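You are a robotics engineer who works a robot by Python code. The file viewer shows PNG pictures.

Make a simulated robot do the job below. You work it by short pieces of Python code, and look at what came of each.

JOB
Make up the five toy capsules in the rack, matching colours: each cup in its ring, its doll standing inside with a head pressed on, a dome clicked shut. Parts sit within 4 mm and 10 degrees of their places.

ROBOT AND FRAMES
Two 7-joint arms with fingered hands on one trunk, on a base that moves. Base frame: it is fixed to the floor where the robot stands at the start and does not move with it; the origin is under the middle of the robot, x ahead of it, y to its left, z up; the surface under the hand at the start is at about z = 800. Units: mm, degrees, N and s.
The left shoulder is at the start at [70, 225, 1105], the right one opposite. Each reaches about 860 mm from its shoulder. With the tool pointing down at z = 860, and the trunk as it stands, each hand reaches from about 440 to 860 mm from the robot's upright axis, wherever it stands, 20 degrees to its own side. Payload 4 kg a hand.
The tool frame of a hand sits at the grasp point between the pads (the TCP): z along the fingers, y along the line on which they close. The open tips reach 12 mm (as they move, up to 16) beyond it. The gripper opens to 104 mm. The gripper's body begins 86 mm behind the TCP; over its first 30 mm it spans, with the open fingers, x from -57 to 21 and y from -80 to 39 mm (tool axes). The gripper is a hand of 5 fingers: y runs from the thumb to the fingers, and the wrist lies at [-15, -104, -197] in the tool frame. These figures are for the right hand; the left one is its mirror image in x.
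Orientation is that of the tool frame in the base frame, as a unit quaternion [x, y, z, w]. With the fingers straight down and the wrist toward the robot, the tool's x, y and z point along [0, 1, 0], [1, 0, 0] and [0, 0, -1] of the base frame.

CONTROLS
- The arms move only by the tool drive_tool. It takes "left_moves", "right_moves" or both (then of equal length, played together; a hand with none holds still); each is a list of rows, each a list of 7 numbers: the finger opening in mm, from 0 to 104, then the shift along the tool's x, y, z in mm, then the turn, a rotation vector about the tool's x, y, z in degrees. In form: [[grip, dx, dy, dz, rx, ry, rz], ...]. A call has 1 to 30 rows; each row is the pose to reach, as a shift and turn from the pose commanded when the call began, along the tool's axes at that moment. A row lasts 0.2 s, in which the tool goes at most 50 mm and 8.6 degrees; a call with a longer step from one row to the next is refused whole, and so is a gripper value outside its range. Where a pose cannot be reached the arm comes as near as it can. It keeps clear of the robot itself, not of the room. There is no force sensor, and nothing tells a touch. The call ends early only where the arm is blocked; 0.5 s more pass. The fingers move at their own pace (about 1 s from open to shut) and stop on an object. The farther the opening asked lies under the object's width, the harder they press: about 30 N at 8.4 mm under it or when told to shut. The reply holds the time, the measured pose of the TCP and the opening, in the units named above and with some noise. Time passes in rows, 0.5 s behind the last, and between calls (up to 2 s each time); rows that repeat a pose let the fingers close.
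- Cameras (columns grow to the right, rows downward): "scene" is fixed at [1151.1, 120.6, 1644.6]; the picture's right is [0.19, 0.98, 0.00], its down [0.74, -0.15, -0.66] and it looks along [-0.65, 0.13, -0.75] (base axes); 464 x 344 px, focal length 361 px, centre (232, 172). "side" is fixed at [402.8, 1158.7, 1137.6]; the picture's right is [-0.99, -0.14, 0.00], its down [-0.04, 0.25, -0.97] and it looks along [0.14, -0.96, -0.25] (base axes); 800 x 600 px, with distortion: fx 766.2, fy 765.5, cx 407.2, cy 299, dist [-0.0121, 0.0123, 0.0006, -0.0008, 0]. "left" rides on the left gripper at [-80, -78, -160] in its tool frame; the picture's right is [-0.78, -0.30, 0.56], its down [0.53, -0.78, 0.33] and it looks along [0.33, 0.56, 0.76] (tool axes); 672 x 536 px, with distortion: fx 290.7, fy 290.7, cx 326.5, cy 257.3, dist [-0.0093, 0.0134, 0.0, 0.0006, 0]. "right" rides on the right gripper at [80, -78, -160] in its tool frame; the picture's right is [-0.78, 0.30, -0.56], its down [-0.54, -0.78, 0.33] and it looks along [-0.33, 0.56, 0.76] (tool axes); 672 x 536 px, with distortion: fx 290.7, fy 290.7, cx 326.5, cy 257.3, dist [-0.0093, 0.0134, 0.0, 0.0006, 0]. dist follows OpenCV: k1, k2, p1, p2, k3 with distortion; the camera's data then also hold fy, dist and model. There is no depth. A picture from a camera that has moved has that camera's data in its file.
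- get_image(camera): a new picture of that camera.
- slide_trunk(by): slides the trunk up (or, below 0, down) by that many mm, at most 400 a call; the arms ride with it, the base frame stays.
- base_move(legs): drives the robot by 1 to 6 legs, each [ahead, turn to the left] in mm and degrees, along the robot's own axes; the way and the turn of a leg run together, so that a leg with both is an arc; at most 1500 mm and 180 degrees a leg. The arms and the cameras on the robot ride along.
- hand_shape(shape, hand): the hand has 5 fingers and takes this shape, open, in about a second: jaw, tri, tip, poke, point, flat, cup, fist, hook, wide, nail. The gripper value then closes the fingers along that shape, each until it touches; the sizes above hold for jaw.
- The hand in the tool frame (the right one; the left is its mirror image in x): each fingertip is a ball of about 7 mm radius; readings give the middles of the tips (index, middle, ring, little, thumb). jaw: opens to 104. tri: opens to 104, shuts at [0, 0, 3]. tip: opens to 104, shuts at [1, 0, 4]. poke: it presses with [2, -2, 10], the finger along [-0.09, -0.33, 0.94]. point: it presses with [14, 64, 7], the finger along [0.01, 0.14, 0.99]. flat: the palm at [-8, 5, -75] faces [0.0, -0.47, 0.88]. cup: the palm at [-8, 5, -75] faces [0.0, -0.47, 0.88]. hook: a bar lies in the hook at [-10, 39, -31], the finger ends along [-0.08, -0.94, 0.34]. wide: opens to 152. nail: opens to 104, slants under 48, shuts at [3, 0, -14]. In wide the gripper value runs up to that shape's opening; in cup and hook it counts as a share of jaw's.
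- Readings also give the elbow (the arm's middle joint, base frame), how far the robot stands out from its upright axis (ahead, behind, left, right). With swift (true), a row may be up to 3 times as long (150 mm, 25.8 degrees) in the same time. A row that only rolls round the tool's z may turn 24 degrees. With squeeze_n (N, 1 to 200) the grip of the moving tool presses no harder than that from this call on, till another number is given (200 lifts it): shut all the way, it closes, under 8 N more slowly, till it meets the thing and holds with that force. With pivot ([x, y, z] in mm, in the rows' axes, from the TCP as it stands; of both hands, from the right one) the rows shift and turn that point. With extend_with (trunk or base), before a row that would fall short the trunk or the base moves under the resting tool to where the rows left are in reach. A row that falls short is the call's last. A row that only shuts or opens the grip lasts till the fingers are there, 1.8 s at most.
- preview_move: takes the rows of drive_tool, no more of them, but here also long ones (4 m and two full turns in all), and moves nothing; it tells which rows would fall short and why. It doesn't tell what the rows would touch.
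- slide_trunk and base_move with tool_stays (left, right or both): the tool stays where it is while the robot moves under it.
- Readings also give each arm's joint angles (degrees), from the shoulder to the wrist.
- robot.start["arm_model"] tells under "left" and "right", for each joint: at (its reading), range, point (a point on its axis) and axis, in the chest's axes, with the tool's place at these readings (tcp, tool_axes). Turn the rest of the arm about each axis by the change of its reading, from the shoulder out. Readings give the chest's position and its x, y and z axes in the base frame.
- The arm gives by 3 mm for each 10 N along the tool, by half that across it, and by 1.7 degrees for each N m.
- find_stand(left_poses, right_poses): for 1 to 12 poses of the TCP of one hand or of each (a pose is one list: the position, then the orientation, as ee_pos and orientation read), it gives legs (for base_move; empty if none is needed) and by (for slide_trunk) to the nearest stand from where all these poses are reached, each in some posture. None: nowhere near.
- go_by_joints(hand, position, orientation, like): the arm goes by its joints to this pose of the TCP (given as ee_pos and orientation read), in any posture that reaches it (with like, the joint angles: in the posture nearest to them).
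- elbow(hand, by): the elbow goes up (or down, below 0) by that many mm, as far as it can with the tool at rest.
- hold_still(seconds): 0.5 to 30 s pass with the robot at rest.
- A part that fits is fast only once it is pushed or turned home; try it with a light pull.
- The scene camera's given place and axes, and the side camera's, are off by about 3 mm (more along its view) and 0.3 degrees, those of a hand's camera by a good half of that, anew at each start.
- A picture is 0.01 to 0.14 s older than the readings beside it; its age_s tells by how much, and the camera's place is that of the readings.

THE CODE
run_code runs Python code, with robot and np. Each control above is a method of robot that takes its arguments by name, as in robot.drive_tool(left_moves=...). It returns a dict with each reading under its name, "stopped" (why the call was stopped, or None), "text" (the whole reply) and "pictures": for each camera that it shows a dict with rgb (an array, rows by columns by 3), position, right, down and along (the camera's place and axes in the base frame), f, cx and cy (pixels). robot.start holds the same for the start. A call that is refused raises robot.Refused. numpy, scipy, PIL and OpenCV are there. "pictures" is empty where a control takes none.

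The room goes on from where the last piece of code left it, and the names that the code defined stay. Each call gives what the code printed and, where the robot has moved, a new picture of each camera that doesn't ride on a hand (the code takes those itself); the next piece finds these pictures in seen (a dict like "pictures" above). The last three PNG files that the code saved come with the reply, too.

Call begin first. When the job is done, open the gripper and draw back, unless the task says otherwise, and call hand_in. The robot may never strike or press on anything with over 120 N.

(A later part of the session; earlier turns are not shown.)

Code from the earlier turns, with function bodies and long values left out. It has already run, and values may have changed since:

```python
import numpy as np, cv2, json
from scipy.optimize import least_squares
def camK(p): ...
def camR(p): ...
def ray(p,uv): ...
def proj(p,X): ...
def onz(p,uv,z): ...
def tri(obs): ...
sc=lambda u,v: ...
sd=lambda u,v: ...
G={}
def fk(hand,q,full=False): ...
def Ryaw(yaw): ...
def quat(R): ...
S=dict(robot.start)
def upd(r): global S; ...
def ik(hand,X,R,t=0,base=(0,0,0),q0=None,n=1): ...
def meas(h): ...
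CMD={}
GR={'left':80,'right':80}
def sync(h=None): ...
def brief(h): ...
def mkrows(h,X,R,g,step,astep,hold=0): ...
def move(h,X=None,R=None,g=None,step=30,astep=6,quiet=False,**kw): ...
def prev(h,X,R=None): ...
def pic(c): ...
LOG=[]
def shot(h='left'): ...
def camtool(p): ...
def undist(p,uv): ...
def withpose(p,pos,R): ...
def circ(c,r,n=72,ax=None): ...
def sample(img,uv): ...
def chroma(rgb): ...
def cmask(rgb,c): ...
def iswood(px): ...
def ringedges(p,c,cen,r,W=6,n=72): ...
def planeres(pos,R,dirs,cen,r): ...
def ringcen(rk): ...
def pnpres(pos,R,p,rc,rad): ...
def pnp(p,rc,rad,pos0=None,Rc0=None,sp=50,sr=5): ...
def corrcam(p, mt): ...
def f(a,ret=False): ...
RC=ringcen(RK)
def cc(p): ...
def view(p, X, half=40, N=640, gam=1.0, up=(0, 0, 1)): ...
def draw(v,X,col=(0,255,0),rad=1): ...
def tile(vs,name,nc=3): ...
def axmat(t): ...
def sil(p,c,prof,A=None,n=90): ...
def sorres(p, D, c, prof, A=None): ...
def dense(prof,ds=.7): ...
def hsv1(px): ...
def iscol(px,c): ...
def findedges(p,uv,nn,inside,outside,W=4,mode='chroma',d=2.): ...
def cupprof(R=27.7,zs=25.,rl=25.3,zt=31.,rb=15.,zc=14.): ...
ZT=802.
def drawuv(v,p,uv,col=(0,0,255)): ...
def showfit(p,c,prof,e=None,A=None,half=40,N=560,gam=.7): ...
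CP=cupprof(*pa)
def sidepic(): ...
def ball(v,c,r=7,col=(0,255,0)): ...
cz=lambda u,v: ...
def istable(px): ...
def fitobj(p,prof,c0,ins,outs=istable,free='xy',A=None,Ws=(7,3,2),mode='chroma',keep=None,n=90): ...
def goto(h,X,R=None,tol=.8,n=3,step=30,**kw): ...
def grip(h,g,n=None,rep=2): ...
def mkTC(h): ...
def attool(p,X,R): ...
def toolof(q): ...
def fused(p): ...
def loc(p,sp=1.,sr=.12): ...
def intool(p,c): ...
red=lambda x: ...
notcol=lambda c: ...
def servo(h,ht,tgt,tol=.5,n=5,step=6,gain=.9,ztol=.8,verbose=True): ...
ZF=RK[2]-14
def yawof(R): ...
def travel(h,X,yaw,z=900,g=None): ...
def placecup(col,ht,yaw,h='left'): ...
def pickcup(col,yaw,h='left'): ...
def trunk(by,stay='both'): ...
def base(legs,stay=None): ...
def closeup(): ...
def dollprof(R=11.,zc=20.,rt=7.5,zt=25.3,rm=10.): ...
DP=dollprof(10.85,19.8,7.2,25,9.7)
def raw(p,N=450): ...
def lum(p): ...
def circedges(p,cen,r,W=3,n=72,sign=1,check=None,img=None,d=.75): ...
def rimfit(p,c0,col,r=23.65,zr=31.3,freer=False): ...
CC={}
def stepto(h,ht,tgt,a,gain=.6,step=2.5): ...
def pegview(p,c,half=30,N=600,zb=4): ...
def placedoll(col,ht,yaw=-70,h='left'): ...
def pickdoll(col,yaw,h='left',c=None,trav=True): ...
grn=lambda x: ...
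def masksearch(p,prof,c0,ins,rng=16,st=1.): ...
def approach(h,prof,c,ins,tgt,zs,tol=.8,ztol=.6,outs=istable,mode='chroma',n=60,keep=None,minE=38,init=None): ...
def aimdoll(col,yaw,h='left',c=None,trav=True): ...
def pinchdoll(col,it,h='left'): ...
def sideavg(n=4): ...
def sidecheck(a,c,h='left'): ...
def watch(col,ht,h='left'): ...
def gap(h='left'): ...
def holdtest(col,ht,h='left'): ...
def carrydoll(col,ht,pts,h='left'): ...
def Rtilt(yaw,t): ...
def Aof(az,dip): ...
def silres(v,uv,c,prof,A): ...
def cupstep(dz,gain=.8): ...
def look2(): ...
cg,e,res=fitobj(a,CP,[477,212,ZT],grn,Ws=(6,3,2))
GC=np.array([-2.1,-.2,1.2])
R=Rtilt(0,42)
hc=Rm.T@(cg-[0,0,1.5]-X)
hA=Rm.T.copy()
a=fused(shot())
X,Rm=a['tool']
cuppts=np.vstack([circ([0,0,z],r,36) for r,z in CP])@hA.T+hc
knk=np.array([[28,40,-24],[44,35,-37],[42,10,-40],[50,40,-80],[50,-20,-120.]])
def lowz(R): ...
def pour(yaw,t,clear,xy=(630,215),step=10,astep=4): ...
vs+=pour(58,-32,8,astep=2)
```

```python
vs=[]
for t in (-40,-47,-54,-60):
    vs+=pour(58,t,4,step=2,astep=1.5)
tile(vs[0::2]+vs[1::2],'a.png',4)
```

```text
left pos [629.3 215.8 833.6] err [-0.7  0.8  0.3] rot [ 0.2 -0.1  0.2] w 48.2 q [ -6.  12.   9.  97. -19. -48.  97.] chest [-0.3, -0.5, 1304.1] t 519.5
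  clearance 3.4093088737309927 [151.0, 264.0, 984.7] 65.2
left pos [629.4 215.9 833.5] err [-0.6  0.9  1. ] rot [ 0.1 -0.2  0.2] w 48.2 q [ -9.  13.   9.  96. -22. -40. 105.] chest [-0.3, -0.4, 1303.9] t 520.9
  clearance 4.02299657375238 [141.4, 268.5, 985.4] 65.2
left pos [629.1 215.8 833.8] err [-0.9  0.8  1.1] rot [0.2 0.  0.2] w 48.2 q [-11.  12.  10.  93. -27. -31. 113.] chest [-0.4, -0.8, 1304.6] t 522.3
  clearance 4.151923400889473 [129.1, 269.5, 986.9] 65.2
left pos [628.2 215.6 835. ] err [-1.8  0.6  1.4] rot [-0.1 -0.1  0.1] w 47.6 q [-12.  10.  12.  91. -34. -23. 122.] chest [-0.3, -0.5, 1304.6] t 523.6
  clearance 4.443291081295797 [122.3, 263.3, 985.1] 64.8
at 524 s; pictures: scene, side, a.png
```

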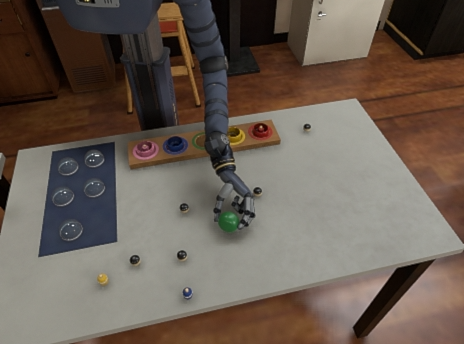

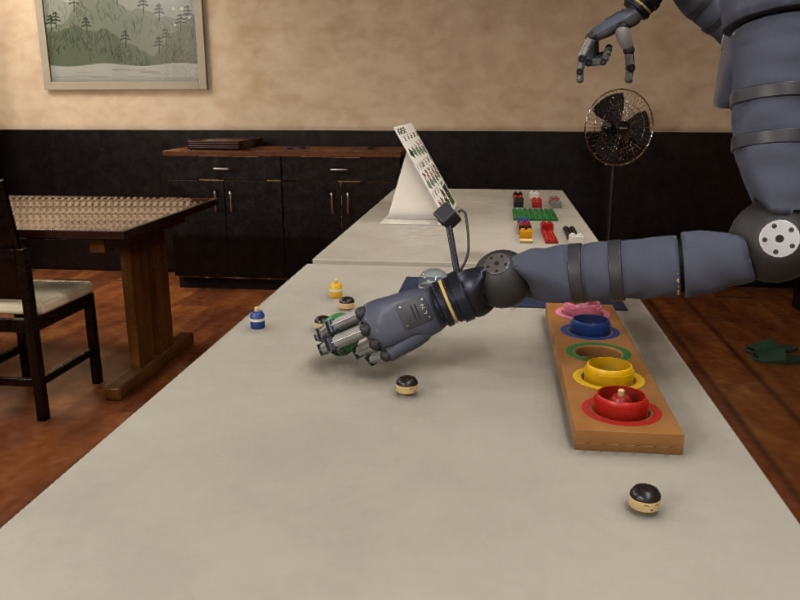

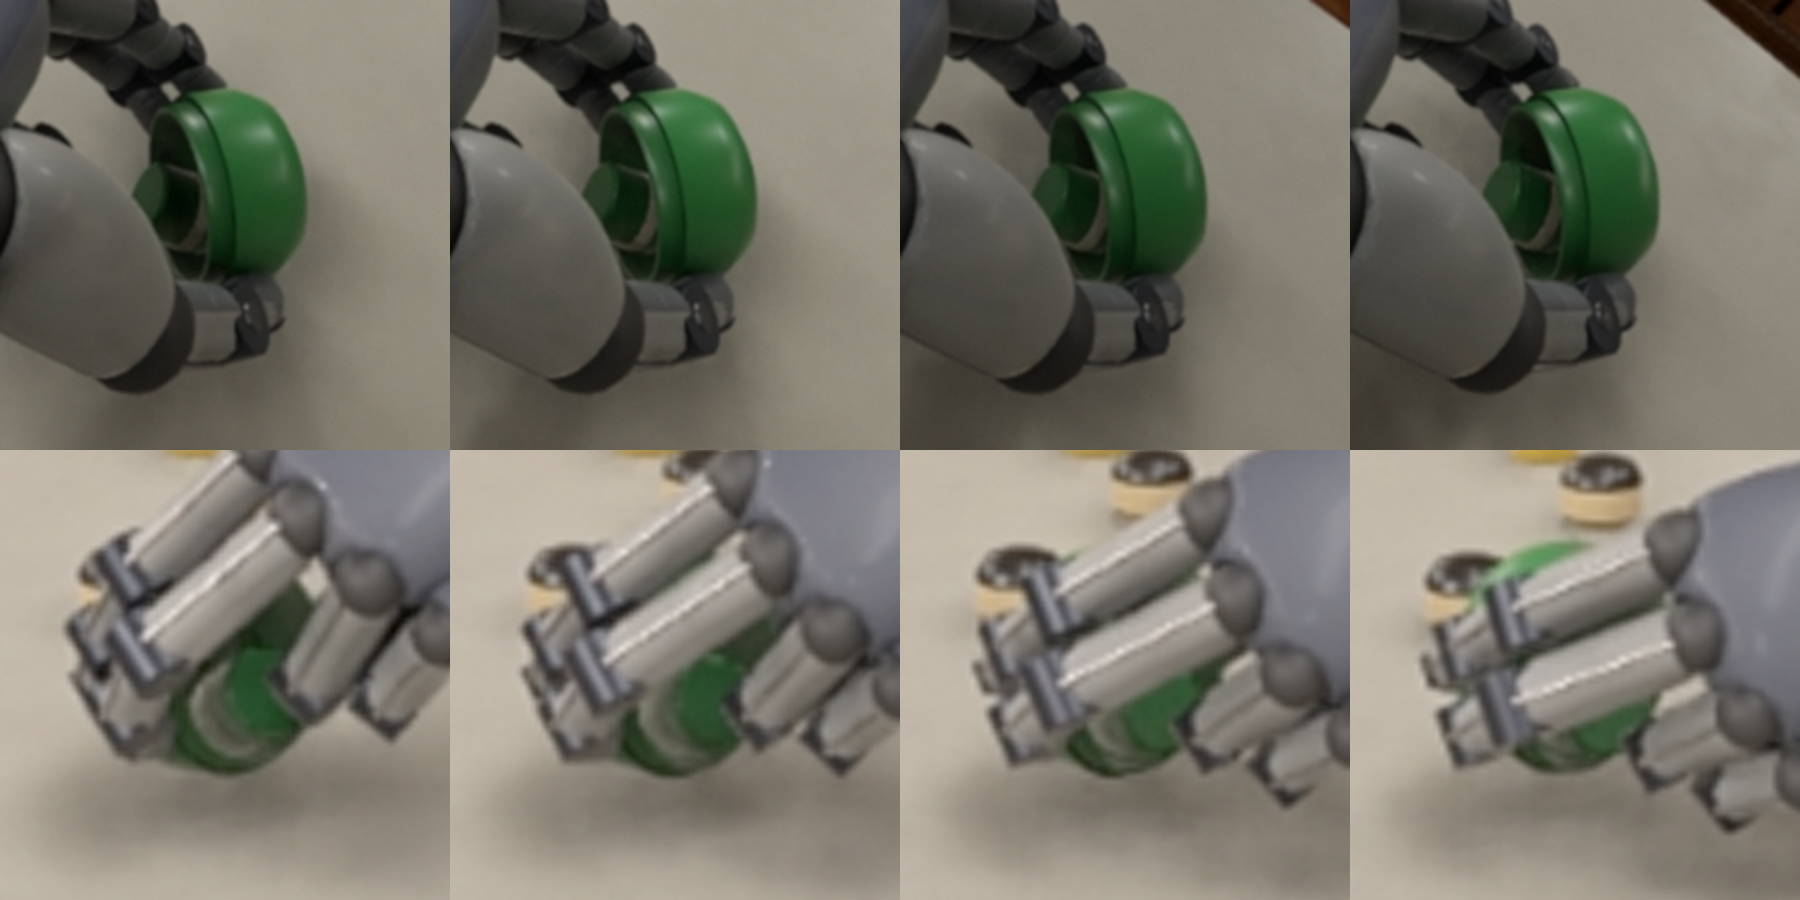

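```python
vs=[]
for t in (-65,-69,-73,-77):
    vs+=pour(52,t,3.5,step=2,astep=1.5)
    m=iscol(LOG[-1]['rgb'][310:325,299:305].reshape(-1,3),'green').mean(); print(m)
    if m<.3: break
tile(vs[0::2]+vs[1::2],'a.png',len(vs)//2)
```

```text
left pos [628.6 217.2 838.4] err [-1.4  2.2  0.7] rot [ 0.1 -0.3  0.2] w 47.6 q [-13.  13.  12.  88. -31. -12. 124.] chest [-0.2, -0.6, 1304.6] t 525.2
  clearance 3.6739112285903275 [120.1, 279.1, 987.0] 64.8
0.5333333333333333
left pos [629.  215.2 841.5] err [-1.   0.2  0.2] rot [ 0.2 -0.3  0.1] w 47.6 q [-12.  10.  16.  86. -33.  -6. 124.] chest [-0.3, -0.4, 1304.6] t 526.3
  clearance 2.932289130281333 [116.7, 263.1, 984.1] 64.8
0.5555555555555556
left pos [628.5 214.8 845.6] err [-1.5 -0.2  0.8] rot [ 0.1 -0.1  0.1] w 47.6 q [-11.   6.  20.  85. -34.   0. 123.] chest [-0.2, -0.4, 1304.6] t 527.3
  clearance 3.8076788704837554 [114.3, 244.2, 980.9] 64.8
0.5333333333333333
left pos [629.3 214.1 848.1] err [-0.7 -0.9  0.1] rot [-0.1 -0.1 -0.1] w 47.6 q [-10.   4.  23.  82. -34.   6. 123.] chest [-0.4, -0.5, 1304.6] t 528.3
  clearance 3.359321171187162 [122.4, 232.9, 979.6] 64.8
0.5222222222222223
at 528 s; pictures: scene, side, a.png
```

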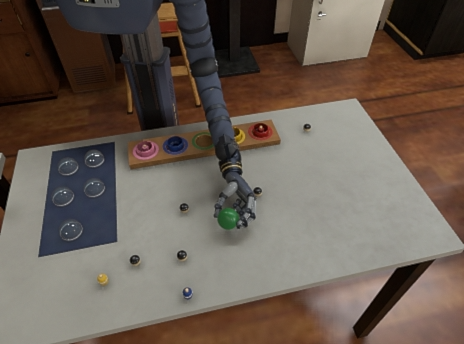

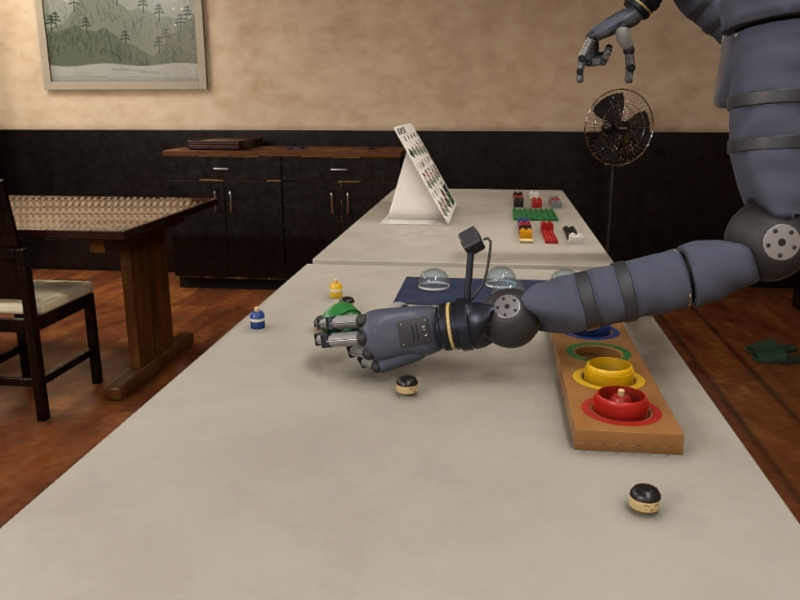

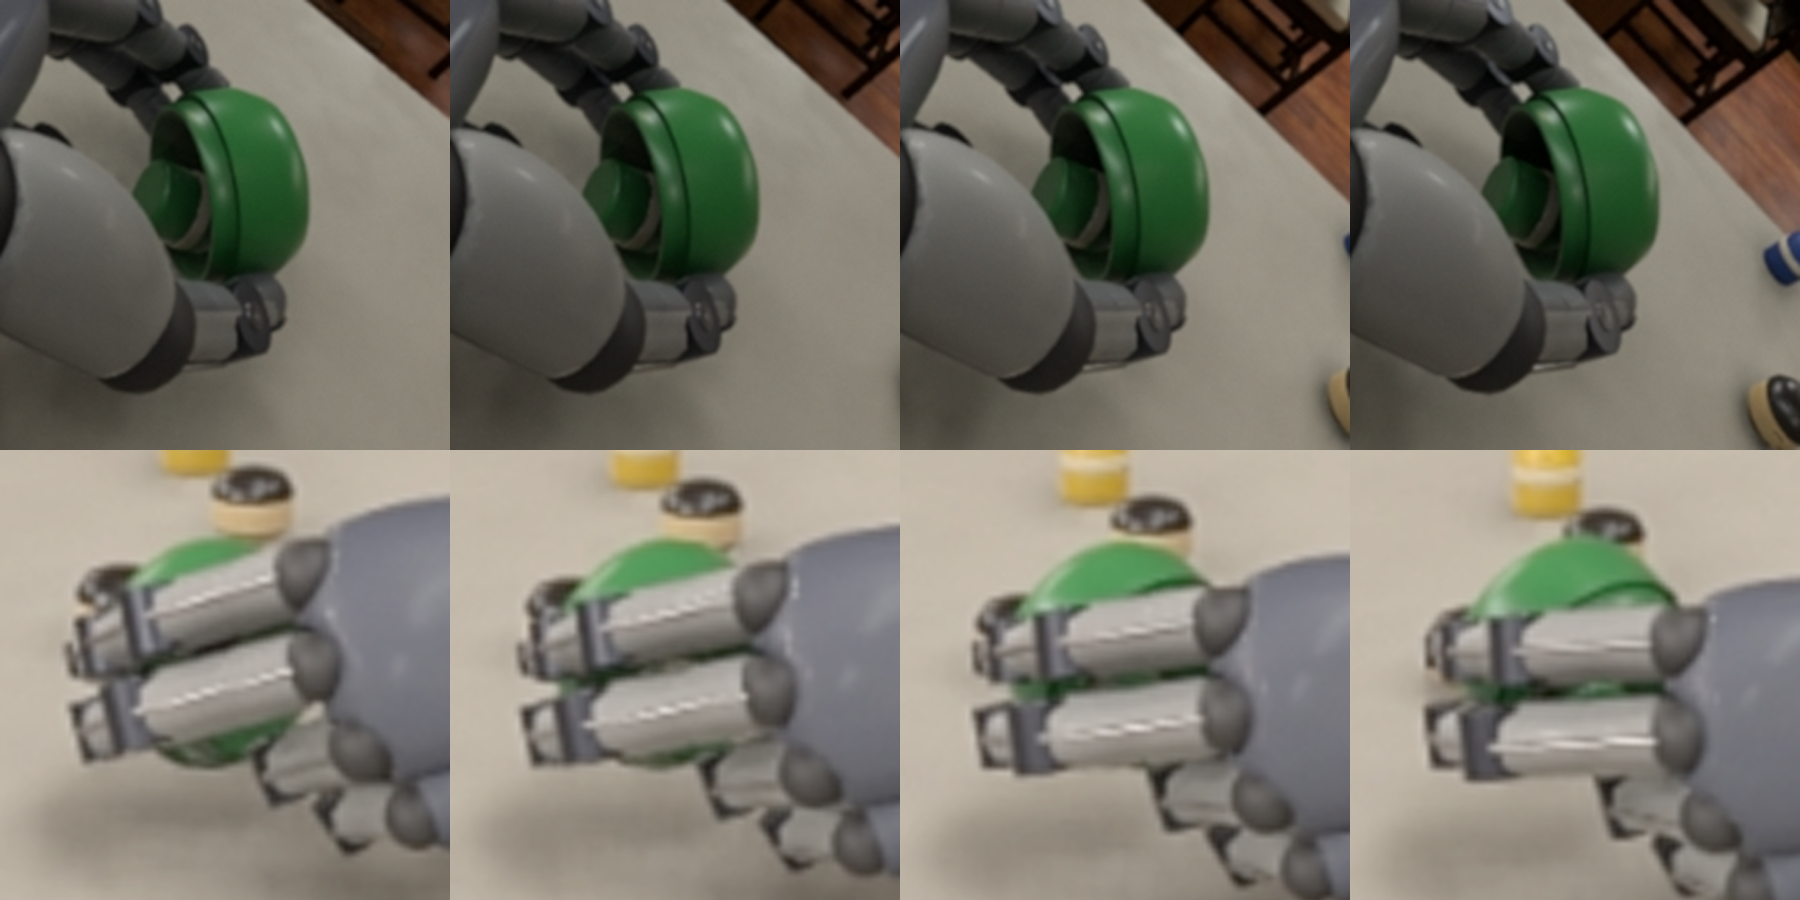

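```python
def inside_now():
    a=fused(shot()); m=iscol(a['rgb'][310:325,299:305].reshape(-1,3),'green').mean(); print('  doll',m); return a,m
vs=[]; vs+=pour(52,-82,4,step=2,astep=1.5)
a,m=inside_now()
for amp in (8,15,25):
    if m<.3: break
    R=CMD['left'][1]; d=R.T@(Ryaw(52)[:,0])*(-amp)
    upd(robot.drive_tool(left_moves=[[0,*d,0,0,0],[0,0,0,0,0,0,0]]*2+[[0,0,0,0,0,0,0]]))
    a,m=inside_now(); vs+=[cv2.resize(a['rgb'][230:430,240:440],(450,450),interpolation=cv2.INTER_CUBIC),view(sideavg(2),a['tool'][0],55,450,.7)['rgb']]
tile(vs[0::2]+vs[1::2],'a.png',len(vs)//2)
```

```text
left pos [629.6 215.5 852.3] err [-0.4  0.5 -0.1] rot [-0.1  0.1  0. ] w 48.2 q [ -8.   2.  27.  79. -33.  14. 121.] chest [-0.3, -0.7, 1304.6] t 529.4
  clearance 3.5703376224281556 [124.7, 213.5, 974.5] 65.0
  doll 0.4888888888888889
  doll 0.45555555555555555
  doll 0.5222222222222223
  doll 0.4777777777777778
at 534 s; pictures: scene, side, a.png
```

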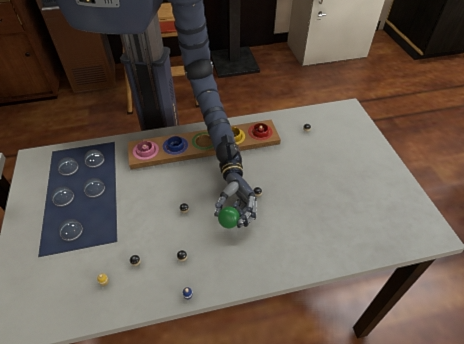

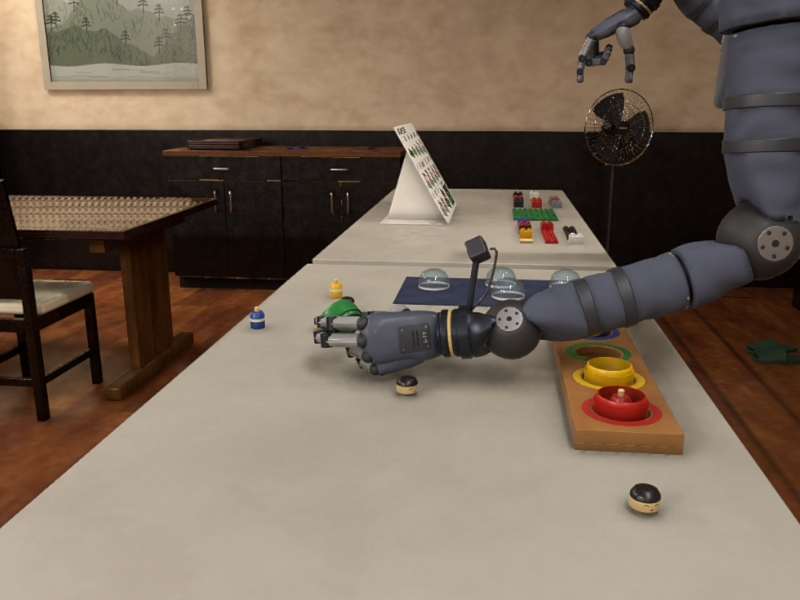

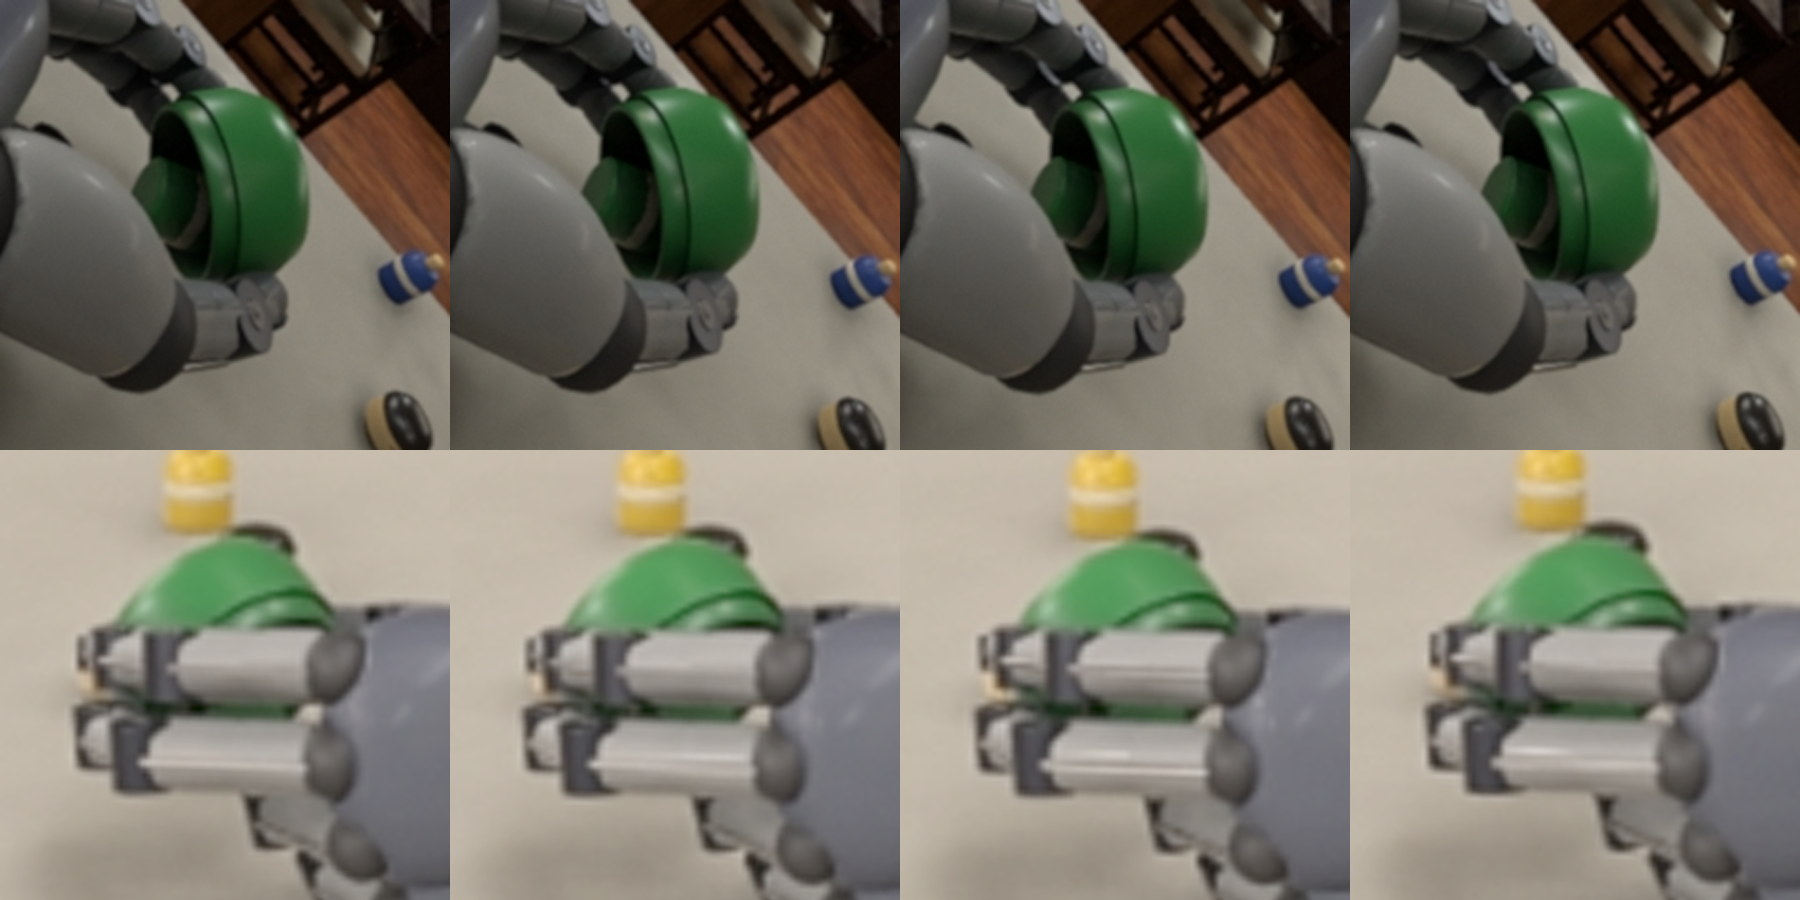

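```python
a=fused(LOG[-1]); X,R=a['tool']
o,d=ray(a,(307.6,314.4)); ot=R.T@(o-X); dt=R.T@d
for y in (-3,0,3): t=(y-ot[1])/dt[1]; pt=ot+t*dt; print(pt,'in cup',hA.T@(pt-hc))
print(S['left_fingertips'])
ps=[p for p in LOG[-14:]]
tile([cv2.resize((255*(p['rgb'][280:360,280:360]/255.)**.6).astype(np.uint8),(450,450),interpolation=cv2.INTER_CUBIC) for p in [ps[0],ps[4],ps[6],ps[-1]]],'a.png',4)
ss=[pic('scene') for i in range(6)]; s0=ss[0]; s0['rgb']=np.mean([q['rgb'] for q in ss],0).astype(np.uint8)
tile([view(s0,X,70,600,.6)],'b.png',1)
```

```text
[  3.   -3.  -24.1] in cup [ -3.4 -13.   41.3]
[  6.5   0.  -18.5] in cup [-0.5 -6.6 39.5]
[  9.9   3.  -12.8] in cup [ 2.5 -0.3 37.6]
[[-8.8, 32.9, 3.9], [9.4, 31.1, 3.6], [24.6, -3.9, -66.0], [36.8, -5.0, -71.1], [-1.7, -32.8, 2.8]]
at 534 s; pictures: a.png, b.png
```

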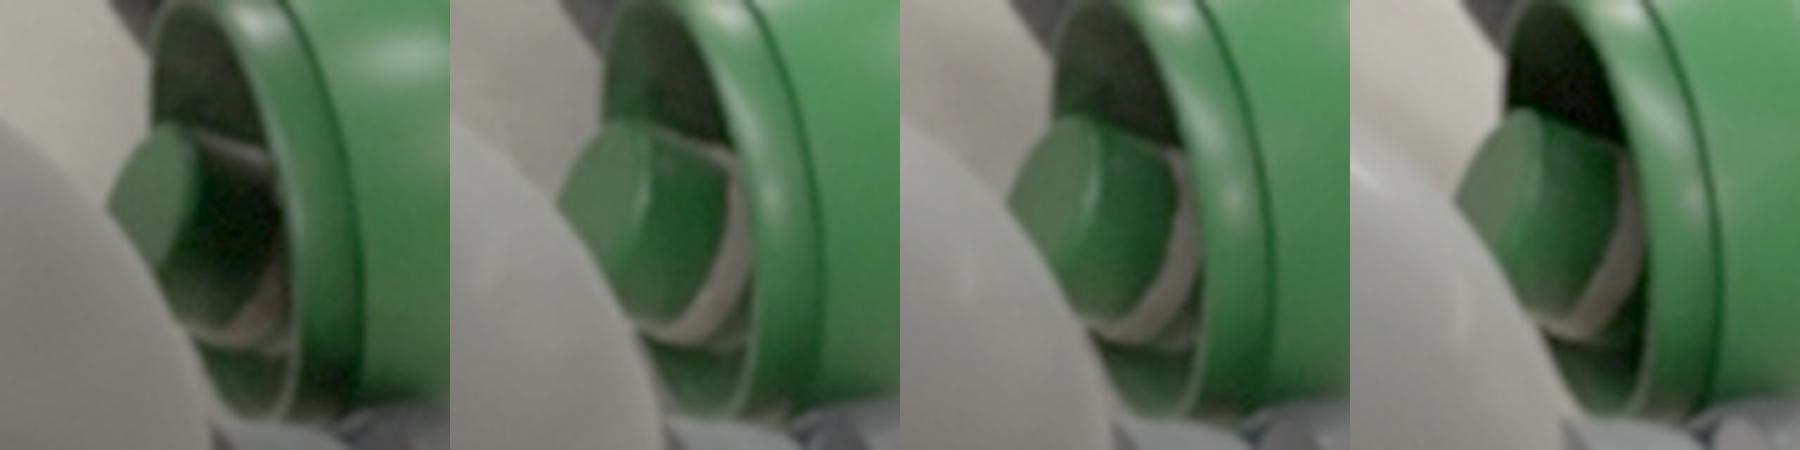

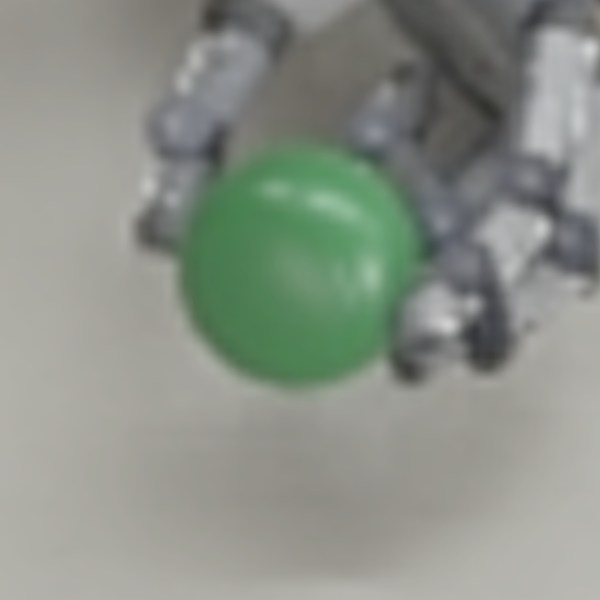

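```python
pour(52,-82,8,step=2,astep=1.5)
vs=[]
def snap():
    a,m=inside_now(); vs.append(cv2.resize((255*(a['rgb'][240:420,240:420]/255.)**.6).astype(np.uint8),(450,450),interpolation=cv2.INTER_CUBIC)); return m
for amp in (10,17,24):
    upd(robot.drive_tool(left_moves=[[0,0,-amp,0,0,0,0],[0,0,amp,0,0,0,0]]*2+[[0,0,0,0,0,0,0]]*2)); print(S['left_ee_pos'],gap())
    if snap()<.3: break
tile(vs,'a.png',len(vs))
```

```text
left pos [630.2 214.6 857.1] err [ 0.2 -0.4  0.7] rot [ 0.   0.1 -0.1] w 47.7 q [ -8.   2.  27.  80. -35.  13. 124.] chest [0.8, 1.1, 1306.0] t 534.2
  clearance 8.431267324525606 [124.8, 215.0, 976.2] 65.69999999999999
[630.4, 214.0, 857.5] 65.69999999999999
  doll 0.5
[632.1, 216.5, 855.3] 65.69999999999999
  doll 0.5222222222222223
[634.0, 217.1, 858.5] 65.69999999999999
  doll 0.0
at 539 s; pictures: scene, side, a.png
```

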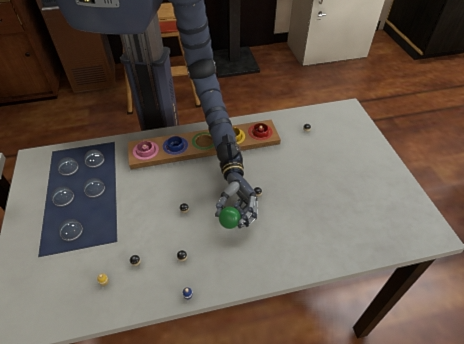

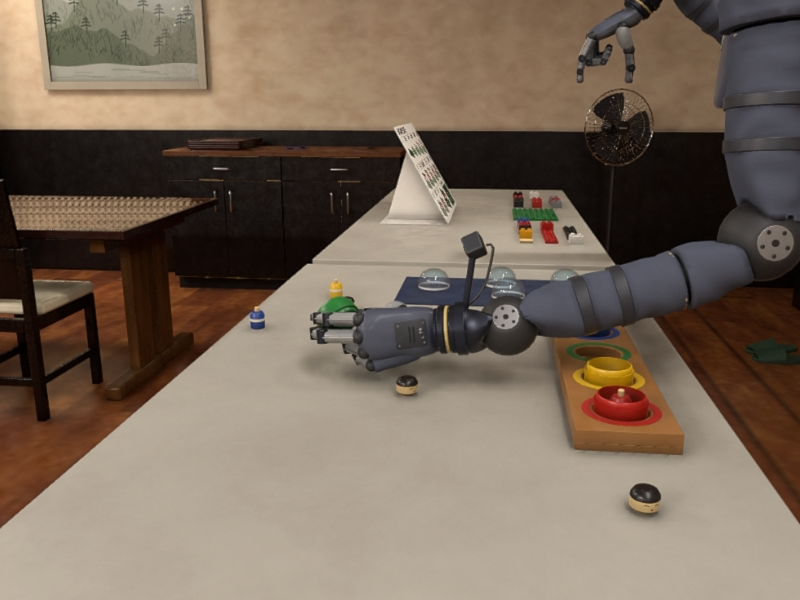

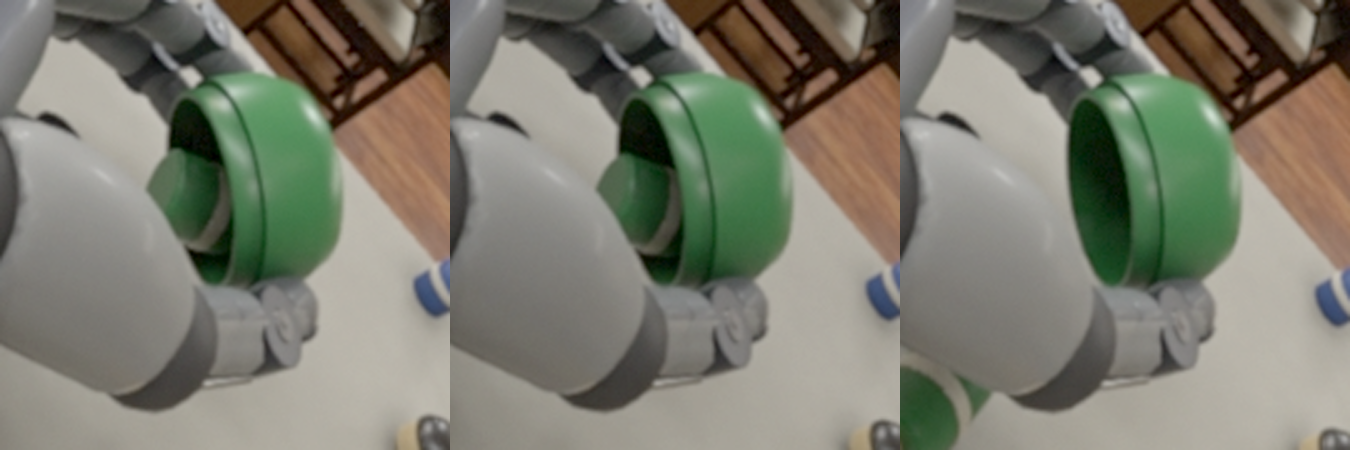

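```python
a0=fused(shot())
move('left',CMD['left'][0]+[0,0,45],step=12,quiet=True)
a1=fused(shot()); s1=sidepic()
move('left',[620,230,915],Rtilt(30,-20),quiet=True)
move('left',[580,260,915],Rtilt(-10,42),quiet=True)
s2=sidepic()
tile([a0['rgb'],a1['rgb']],'a.png',2)
tile([cv2.resize(s['rgb'][270:420,280:480],(800,600),interpolation=cv2.INTER_CUBIC) for s in (s1,s2)],'b.png',2)
```

```text
at 546 s; pictures: scene, side, a.png, b.png
```

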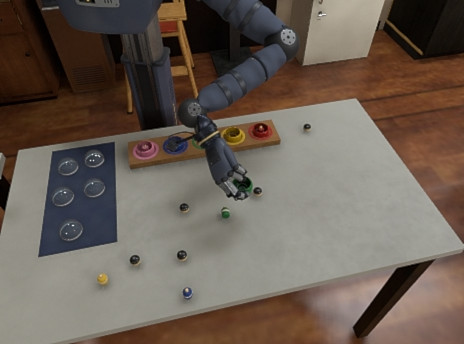

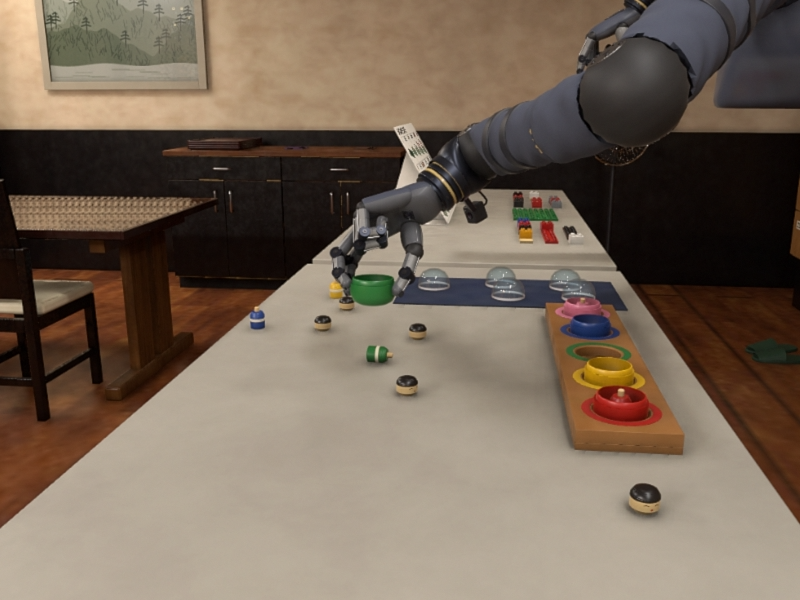

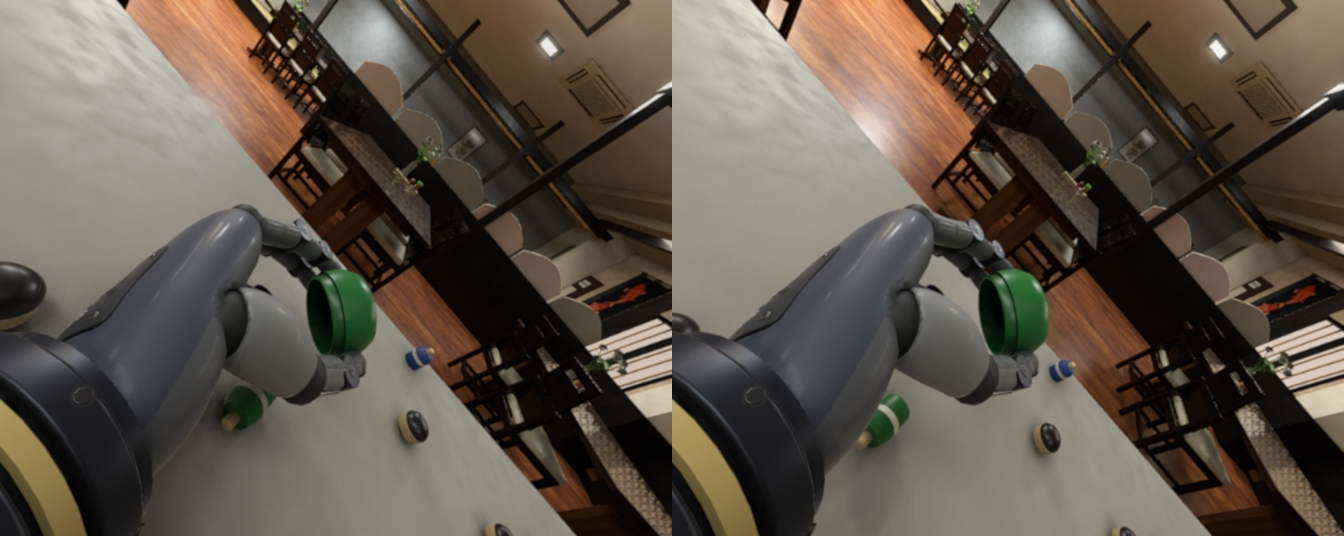

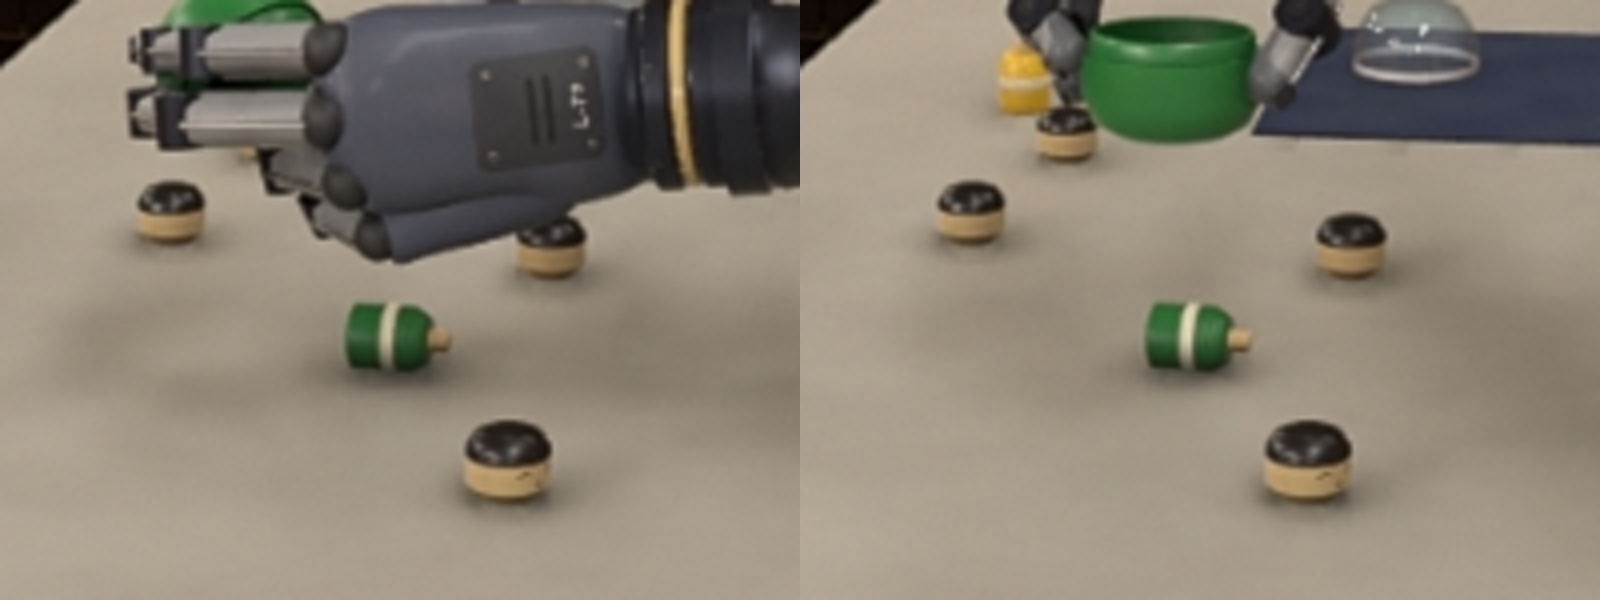

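```python
R=Rtilt(-10,42)
move('left',np.array([465,430,ZT+60])-R@hc,R,quiet=True)
move('left',np.array([465,430,ZT+8])-R@hc,step=8)
a=fused(shot()); X,Rm=a['tool']; c=X+Rm@hc; print(c)
v=[showfit(a,c,CP,A=Rm@hA,half=45,N=450),showfit(sidepic(),c,CP,A=Rm@hA,half=45,N=450)]
move('left',CMD['left'][0]-[0,0,c[2]-(ZT-1.5)],step=2)
grip('left',72,10,3)
move('left',CMD['left'][0]+[0,0,60],step=10,quiet=True)
move('left',[465,430,890],Ryaw(-40),quiet=True)
G['cuprim_green']=np.array([465-2.3,430+1.5,832])
tile(v+[showfit(sidepic(),[465,430,ZT],CP,half=45,N=450)],'c.png',3)
print(np.round(S['left_joint angles']))
ht=pickcup('green',-40)
travel('left',[400,300],-70,895)
placecup('green',ht,-80)
print(np.round(S['left_joint angles']))
```

```text
left pos [465.1 430.6 834. ] err [ 0.4 -0.5  2.6] rot [0.  0.  0.2] w 47.7 q [ -8.  82. -56. 110. -15. -67.  82.] chest [-1.4, -1.2, 1305.5] t 550.0
[465.3 429.6 812.8]
left pos [464.7 432.  821.7] err [0.  0.9 2.6] rot [ 0.1 -0.1  0.3] w 47.7 q [ -8.  80. -56. 108. -16. -67.  82.] chest [-2.0, -1.6, 1305.6] t 551.7
grip 72 w 72.9 tips [[-9.3, 43.1, 3.9], [9.0, 42.4, 4.3], [0.4, -43.5, 3.5]] [463.6, 431.7, 819.7]
[-62.  57.  40.  95. 105. -42. -58.]
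[463.  428.3 802. ] 0.1586318809195411 77
[462.  428.9 802. ] 0.14798616078717133 67 [ 0.7  1.  49. ]
[462.4 428.3 802. ] 0.12963300229856087 48 [ 0.3  0.4 27.1]
grip 62 w 62.5 tips [[-8.9, 38.6, 3.9], [9.5, 38.0, 3.6], [0.4, -39.0, 3.2]] [461.3, 428.2, 829.9]
grip 0 w 48.5 tips [[-9.0, 30.5, 3.6], [9.2, 30.4, 3.8], [0.5, -34.0, 2.9]] [461.3, 428.1, 829.9]
held [ 0.6 -1.1 27.1] 0.16697696881003987 43
  servo 0 err [-0.1 -0.1  7. ] corr [ 0.1 -0.8  0.1]
  servo 1 err [ 0.  -0.2 -0.3] corr [-0.2 -0.4 -0.1]
  servo 0 err [ 0.  -0.2 10.7] corr [-0.3 -0.4 -0.2]
  servo 1 err [ 1.  -1.4 -1.2] corr [-0.8 -1.4  0.5]
  servo 2 err [-0.9 -0.3 -0.1] corr [-0.2 -0.4 -0. ]
  servo 3 err [-0.8 -0.3 -0.2] corr [-0.3 -0.4 -0.1]
  servo 0 err [-0.8 -0.3  6.5] corr [-0.2 -0.4 -0.1]
  servo 1 err [ 0.1 -0.4  0.7] corr [-0.1 -1.  -0.1]
grip 68 w 68.1 tips [[-8.9, 41.2, 3.5], [9.3, 40.3, 4.0], [0.2, -42.1, 3.2]] [296.5, 195.6, 836.9]
[-55.  37.  22. 133.  71. -59. -59.]
at 577 s; pictures: scene, side, c.png, a.png, b.png
```

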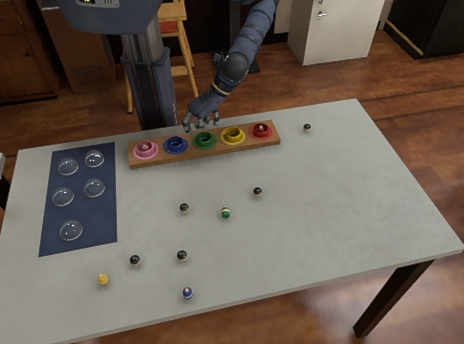

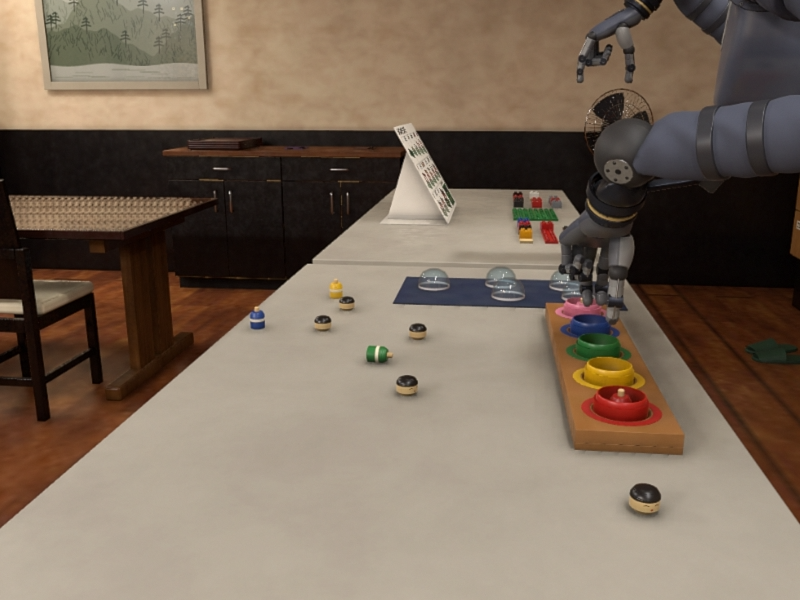

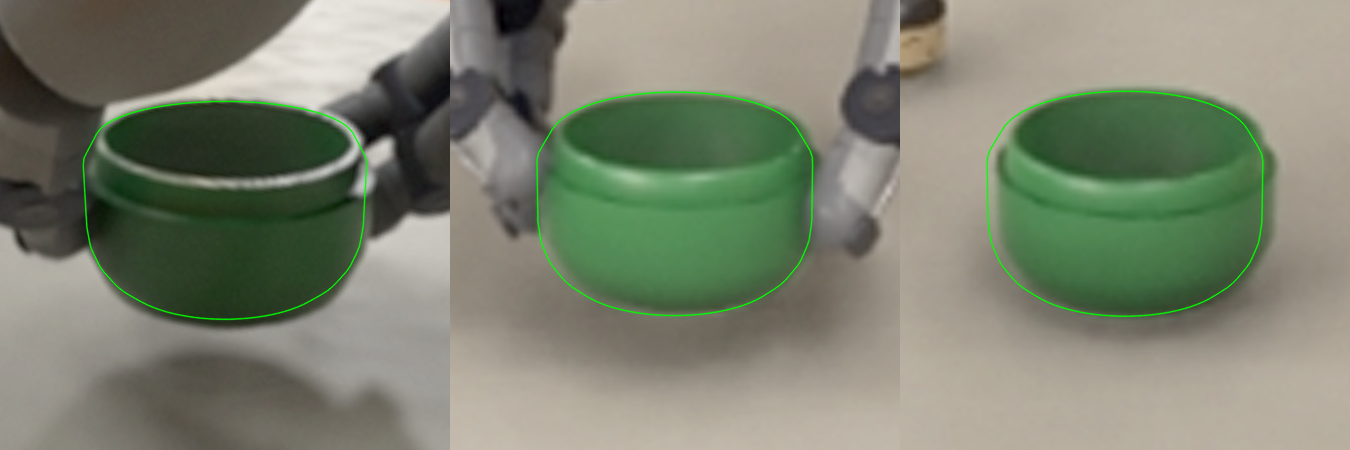

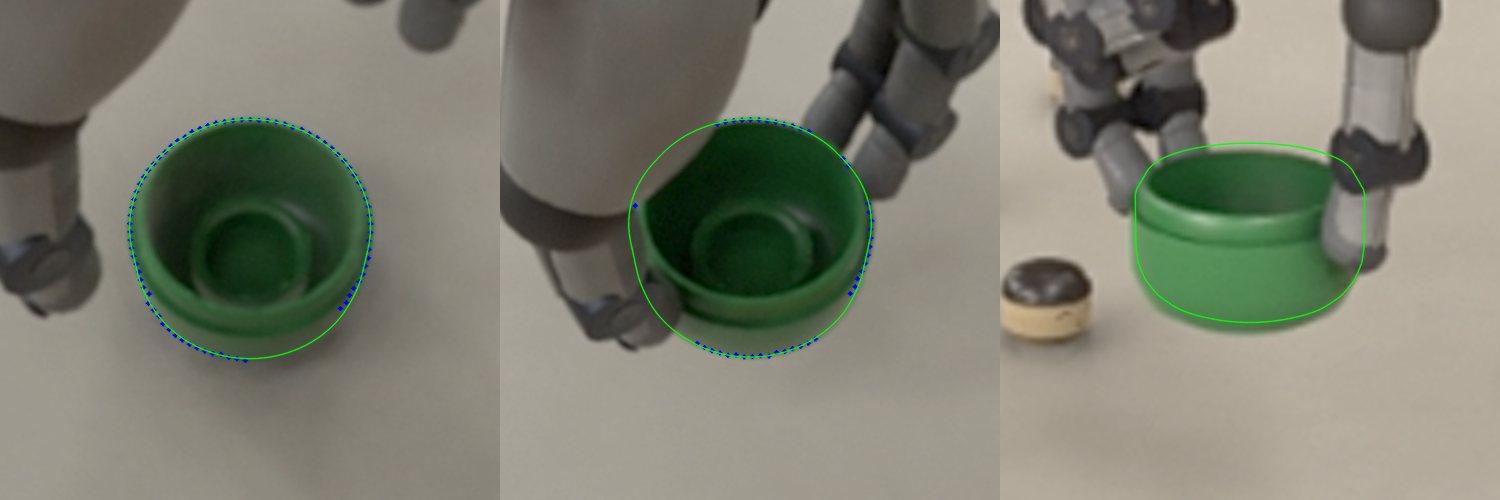

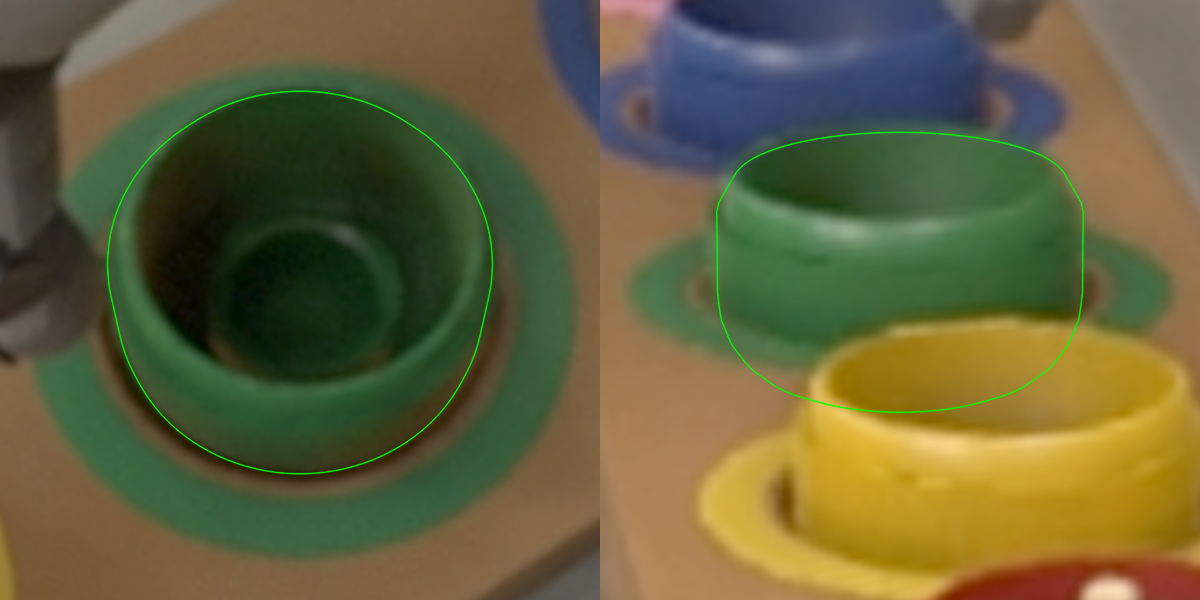

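```python
CC['green']=rimfit(loc(LOG[-1]),np.r_[RC['green'][:2],ZF],'green')[0]; print(CC['green']-RC['green'])
travel('left',[450,220],-40,900)
upd(robot.hand_shape(shape='tip',hand='left')); GR['left']=104
move('left',[580,205,870],Ryaw(10),g=50,quiet=True)
def fitlying(ps,c,az):
    for W in (5,3,2):
        A=Aof(az,0); EE=[]
        for p in ps:
            uv,nn,_=sil(p,c,DP,A,70); EE.append(findedges(p,uv,nn,grn,istable,W)[0])
        s=least_squares(lambda a:np.concatenate([silres(p,e,np.r_[a[:2],c[2]],DP,Aof(a[2],0)) for p,e in zip(ps,EE)]),[c[0],c[1],az],diff_step=1e-4,loss='soft_l1',f_scale=.4)
        c=np.r_[s.x[:2],c[2]]; az=s.x[2]
    return c,az,EE,np.median(abs(s.fun))
sp=sideavg(); a=fused(shot())
c0=onz(sp,(367,353.5),ZT+11); print(c0)
cl,az,EE,res=fitlying([a,sp],c0,190); print(cl,az,res)
tile([showfit(p,cl,DP,e,A=Aof(az,0),half=35,N=500) for p,e in zip([a,sp],EE)],'a.png',2)
b=S['robot x, y, heading']; q0=S['left_joint angles']
for X,yaw,t in [([570,205,814],az-90,-35),([600,215,870],50,0),([620,300,870],0,30),([620,330,817],-30,55),([620,330,817],-45,55)]:
    q,e_,m,el=ik('left',X,Rtilt(yaw,t),200,b,q0=q0); q0=q; print(yaw,t,q.round(0),round(e_,1),round(m),el.round(0))
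prev('left',[570,205,814],Rtilt(az-90,-35))
prev('left',[620,330,817],Rtilt(-40,55))
```

```text
[  0.9  -0.9 -14. ]
[595.5 214.5 813. ]
[594.4 210.8 813. ] 176.22028006511619 0.4552414756984572
86.22028006511619 -35 [ -4.   0.   5.  96. -45. -72. 120.] 0.0 23 [ 66. 229. 975.]
50 0 [ 10.   8.   8.  98. -25. -90.  57.] 0.0 25 [145. 276. 987.]
0 30 [  3.  24.   5.  97. -12. -72.  10.] 0.0 43 [ 105.  363. 1007.]
-30 55 [ -9.  36.  -8.  89. -31. -43.  15.] 0.0 55 [  46.  415. 1036.]
-45 55 [-13.  48. -15.  90. -32. -30.  25.] 0.0 53 [  37.  468. 1083.]
every row is in reach
left fingertips at the last pose, as now bent (base frame): [[575.0, 237.0, 811.0], [536.0, 204.0, 848.0], [518.0, 202.0, 845.0], [505.0, 202.0, 844.0], [570.0, 172.0, 812.0]]
every row is in reach
left fingertips at the last pose, as now bent (base frame): [[647.0, 313.0, 816.0], [595.0, 308.0, 852.0], [595.0, 311.0, 870.0], [595.0, 313.0, 882.0], [596.0, 354.0, 816.0]]
at 583 s; pictures: scene, side, a.png
```

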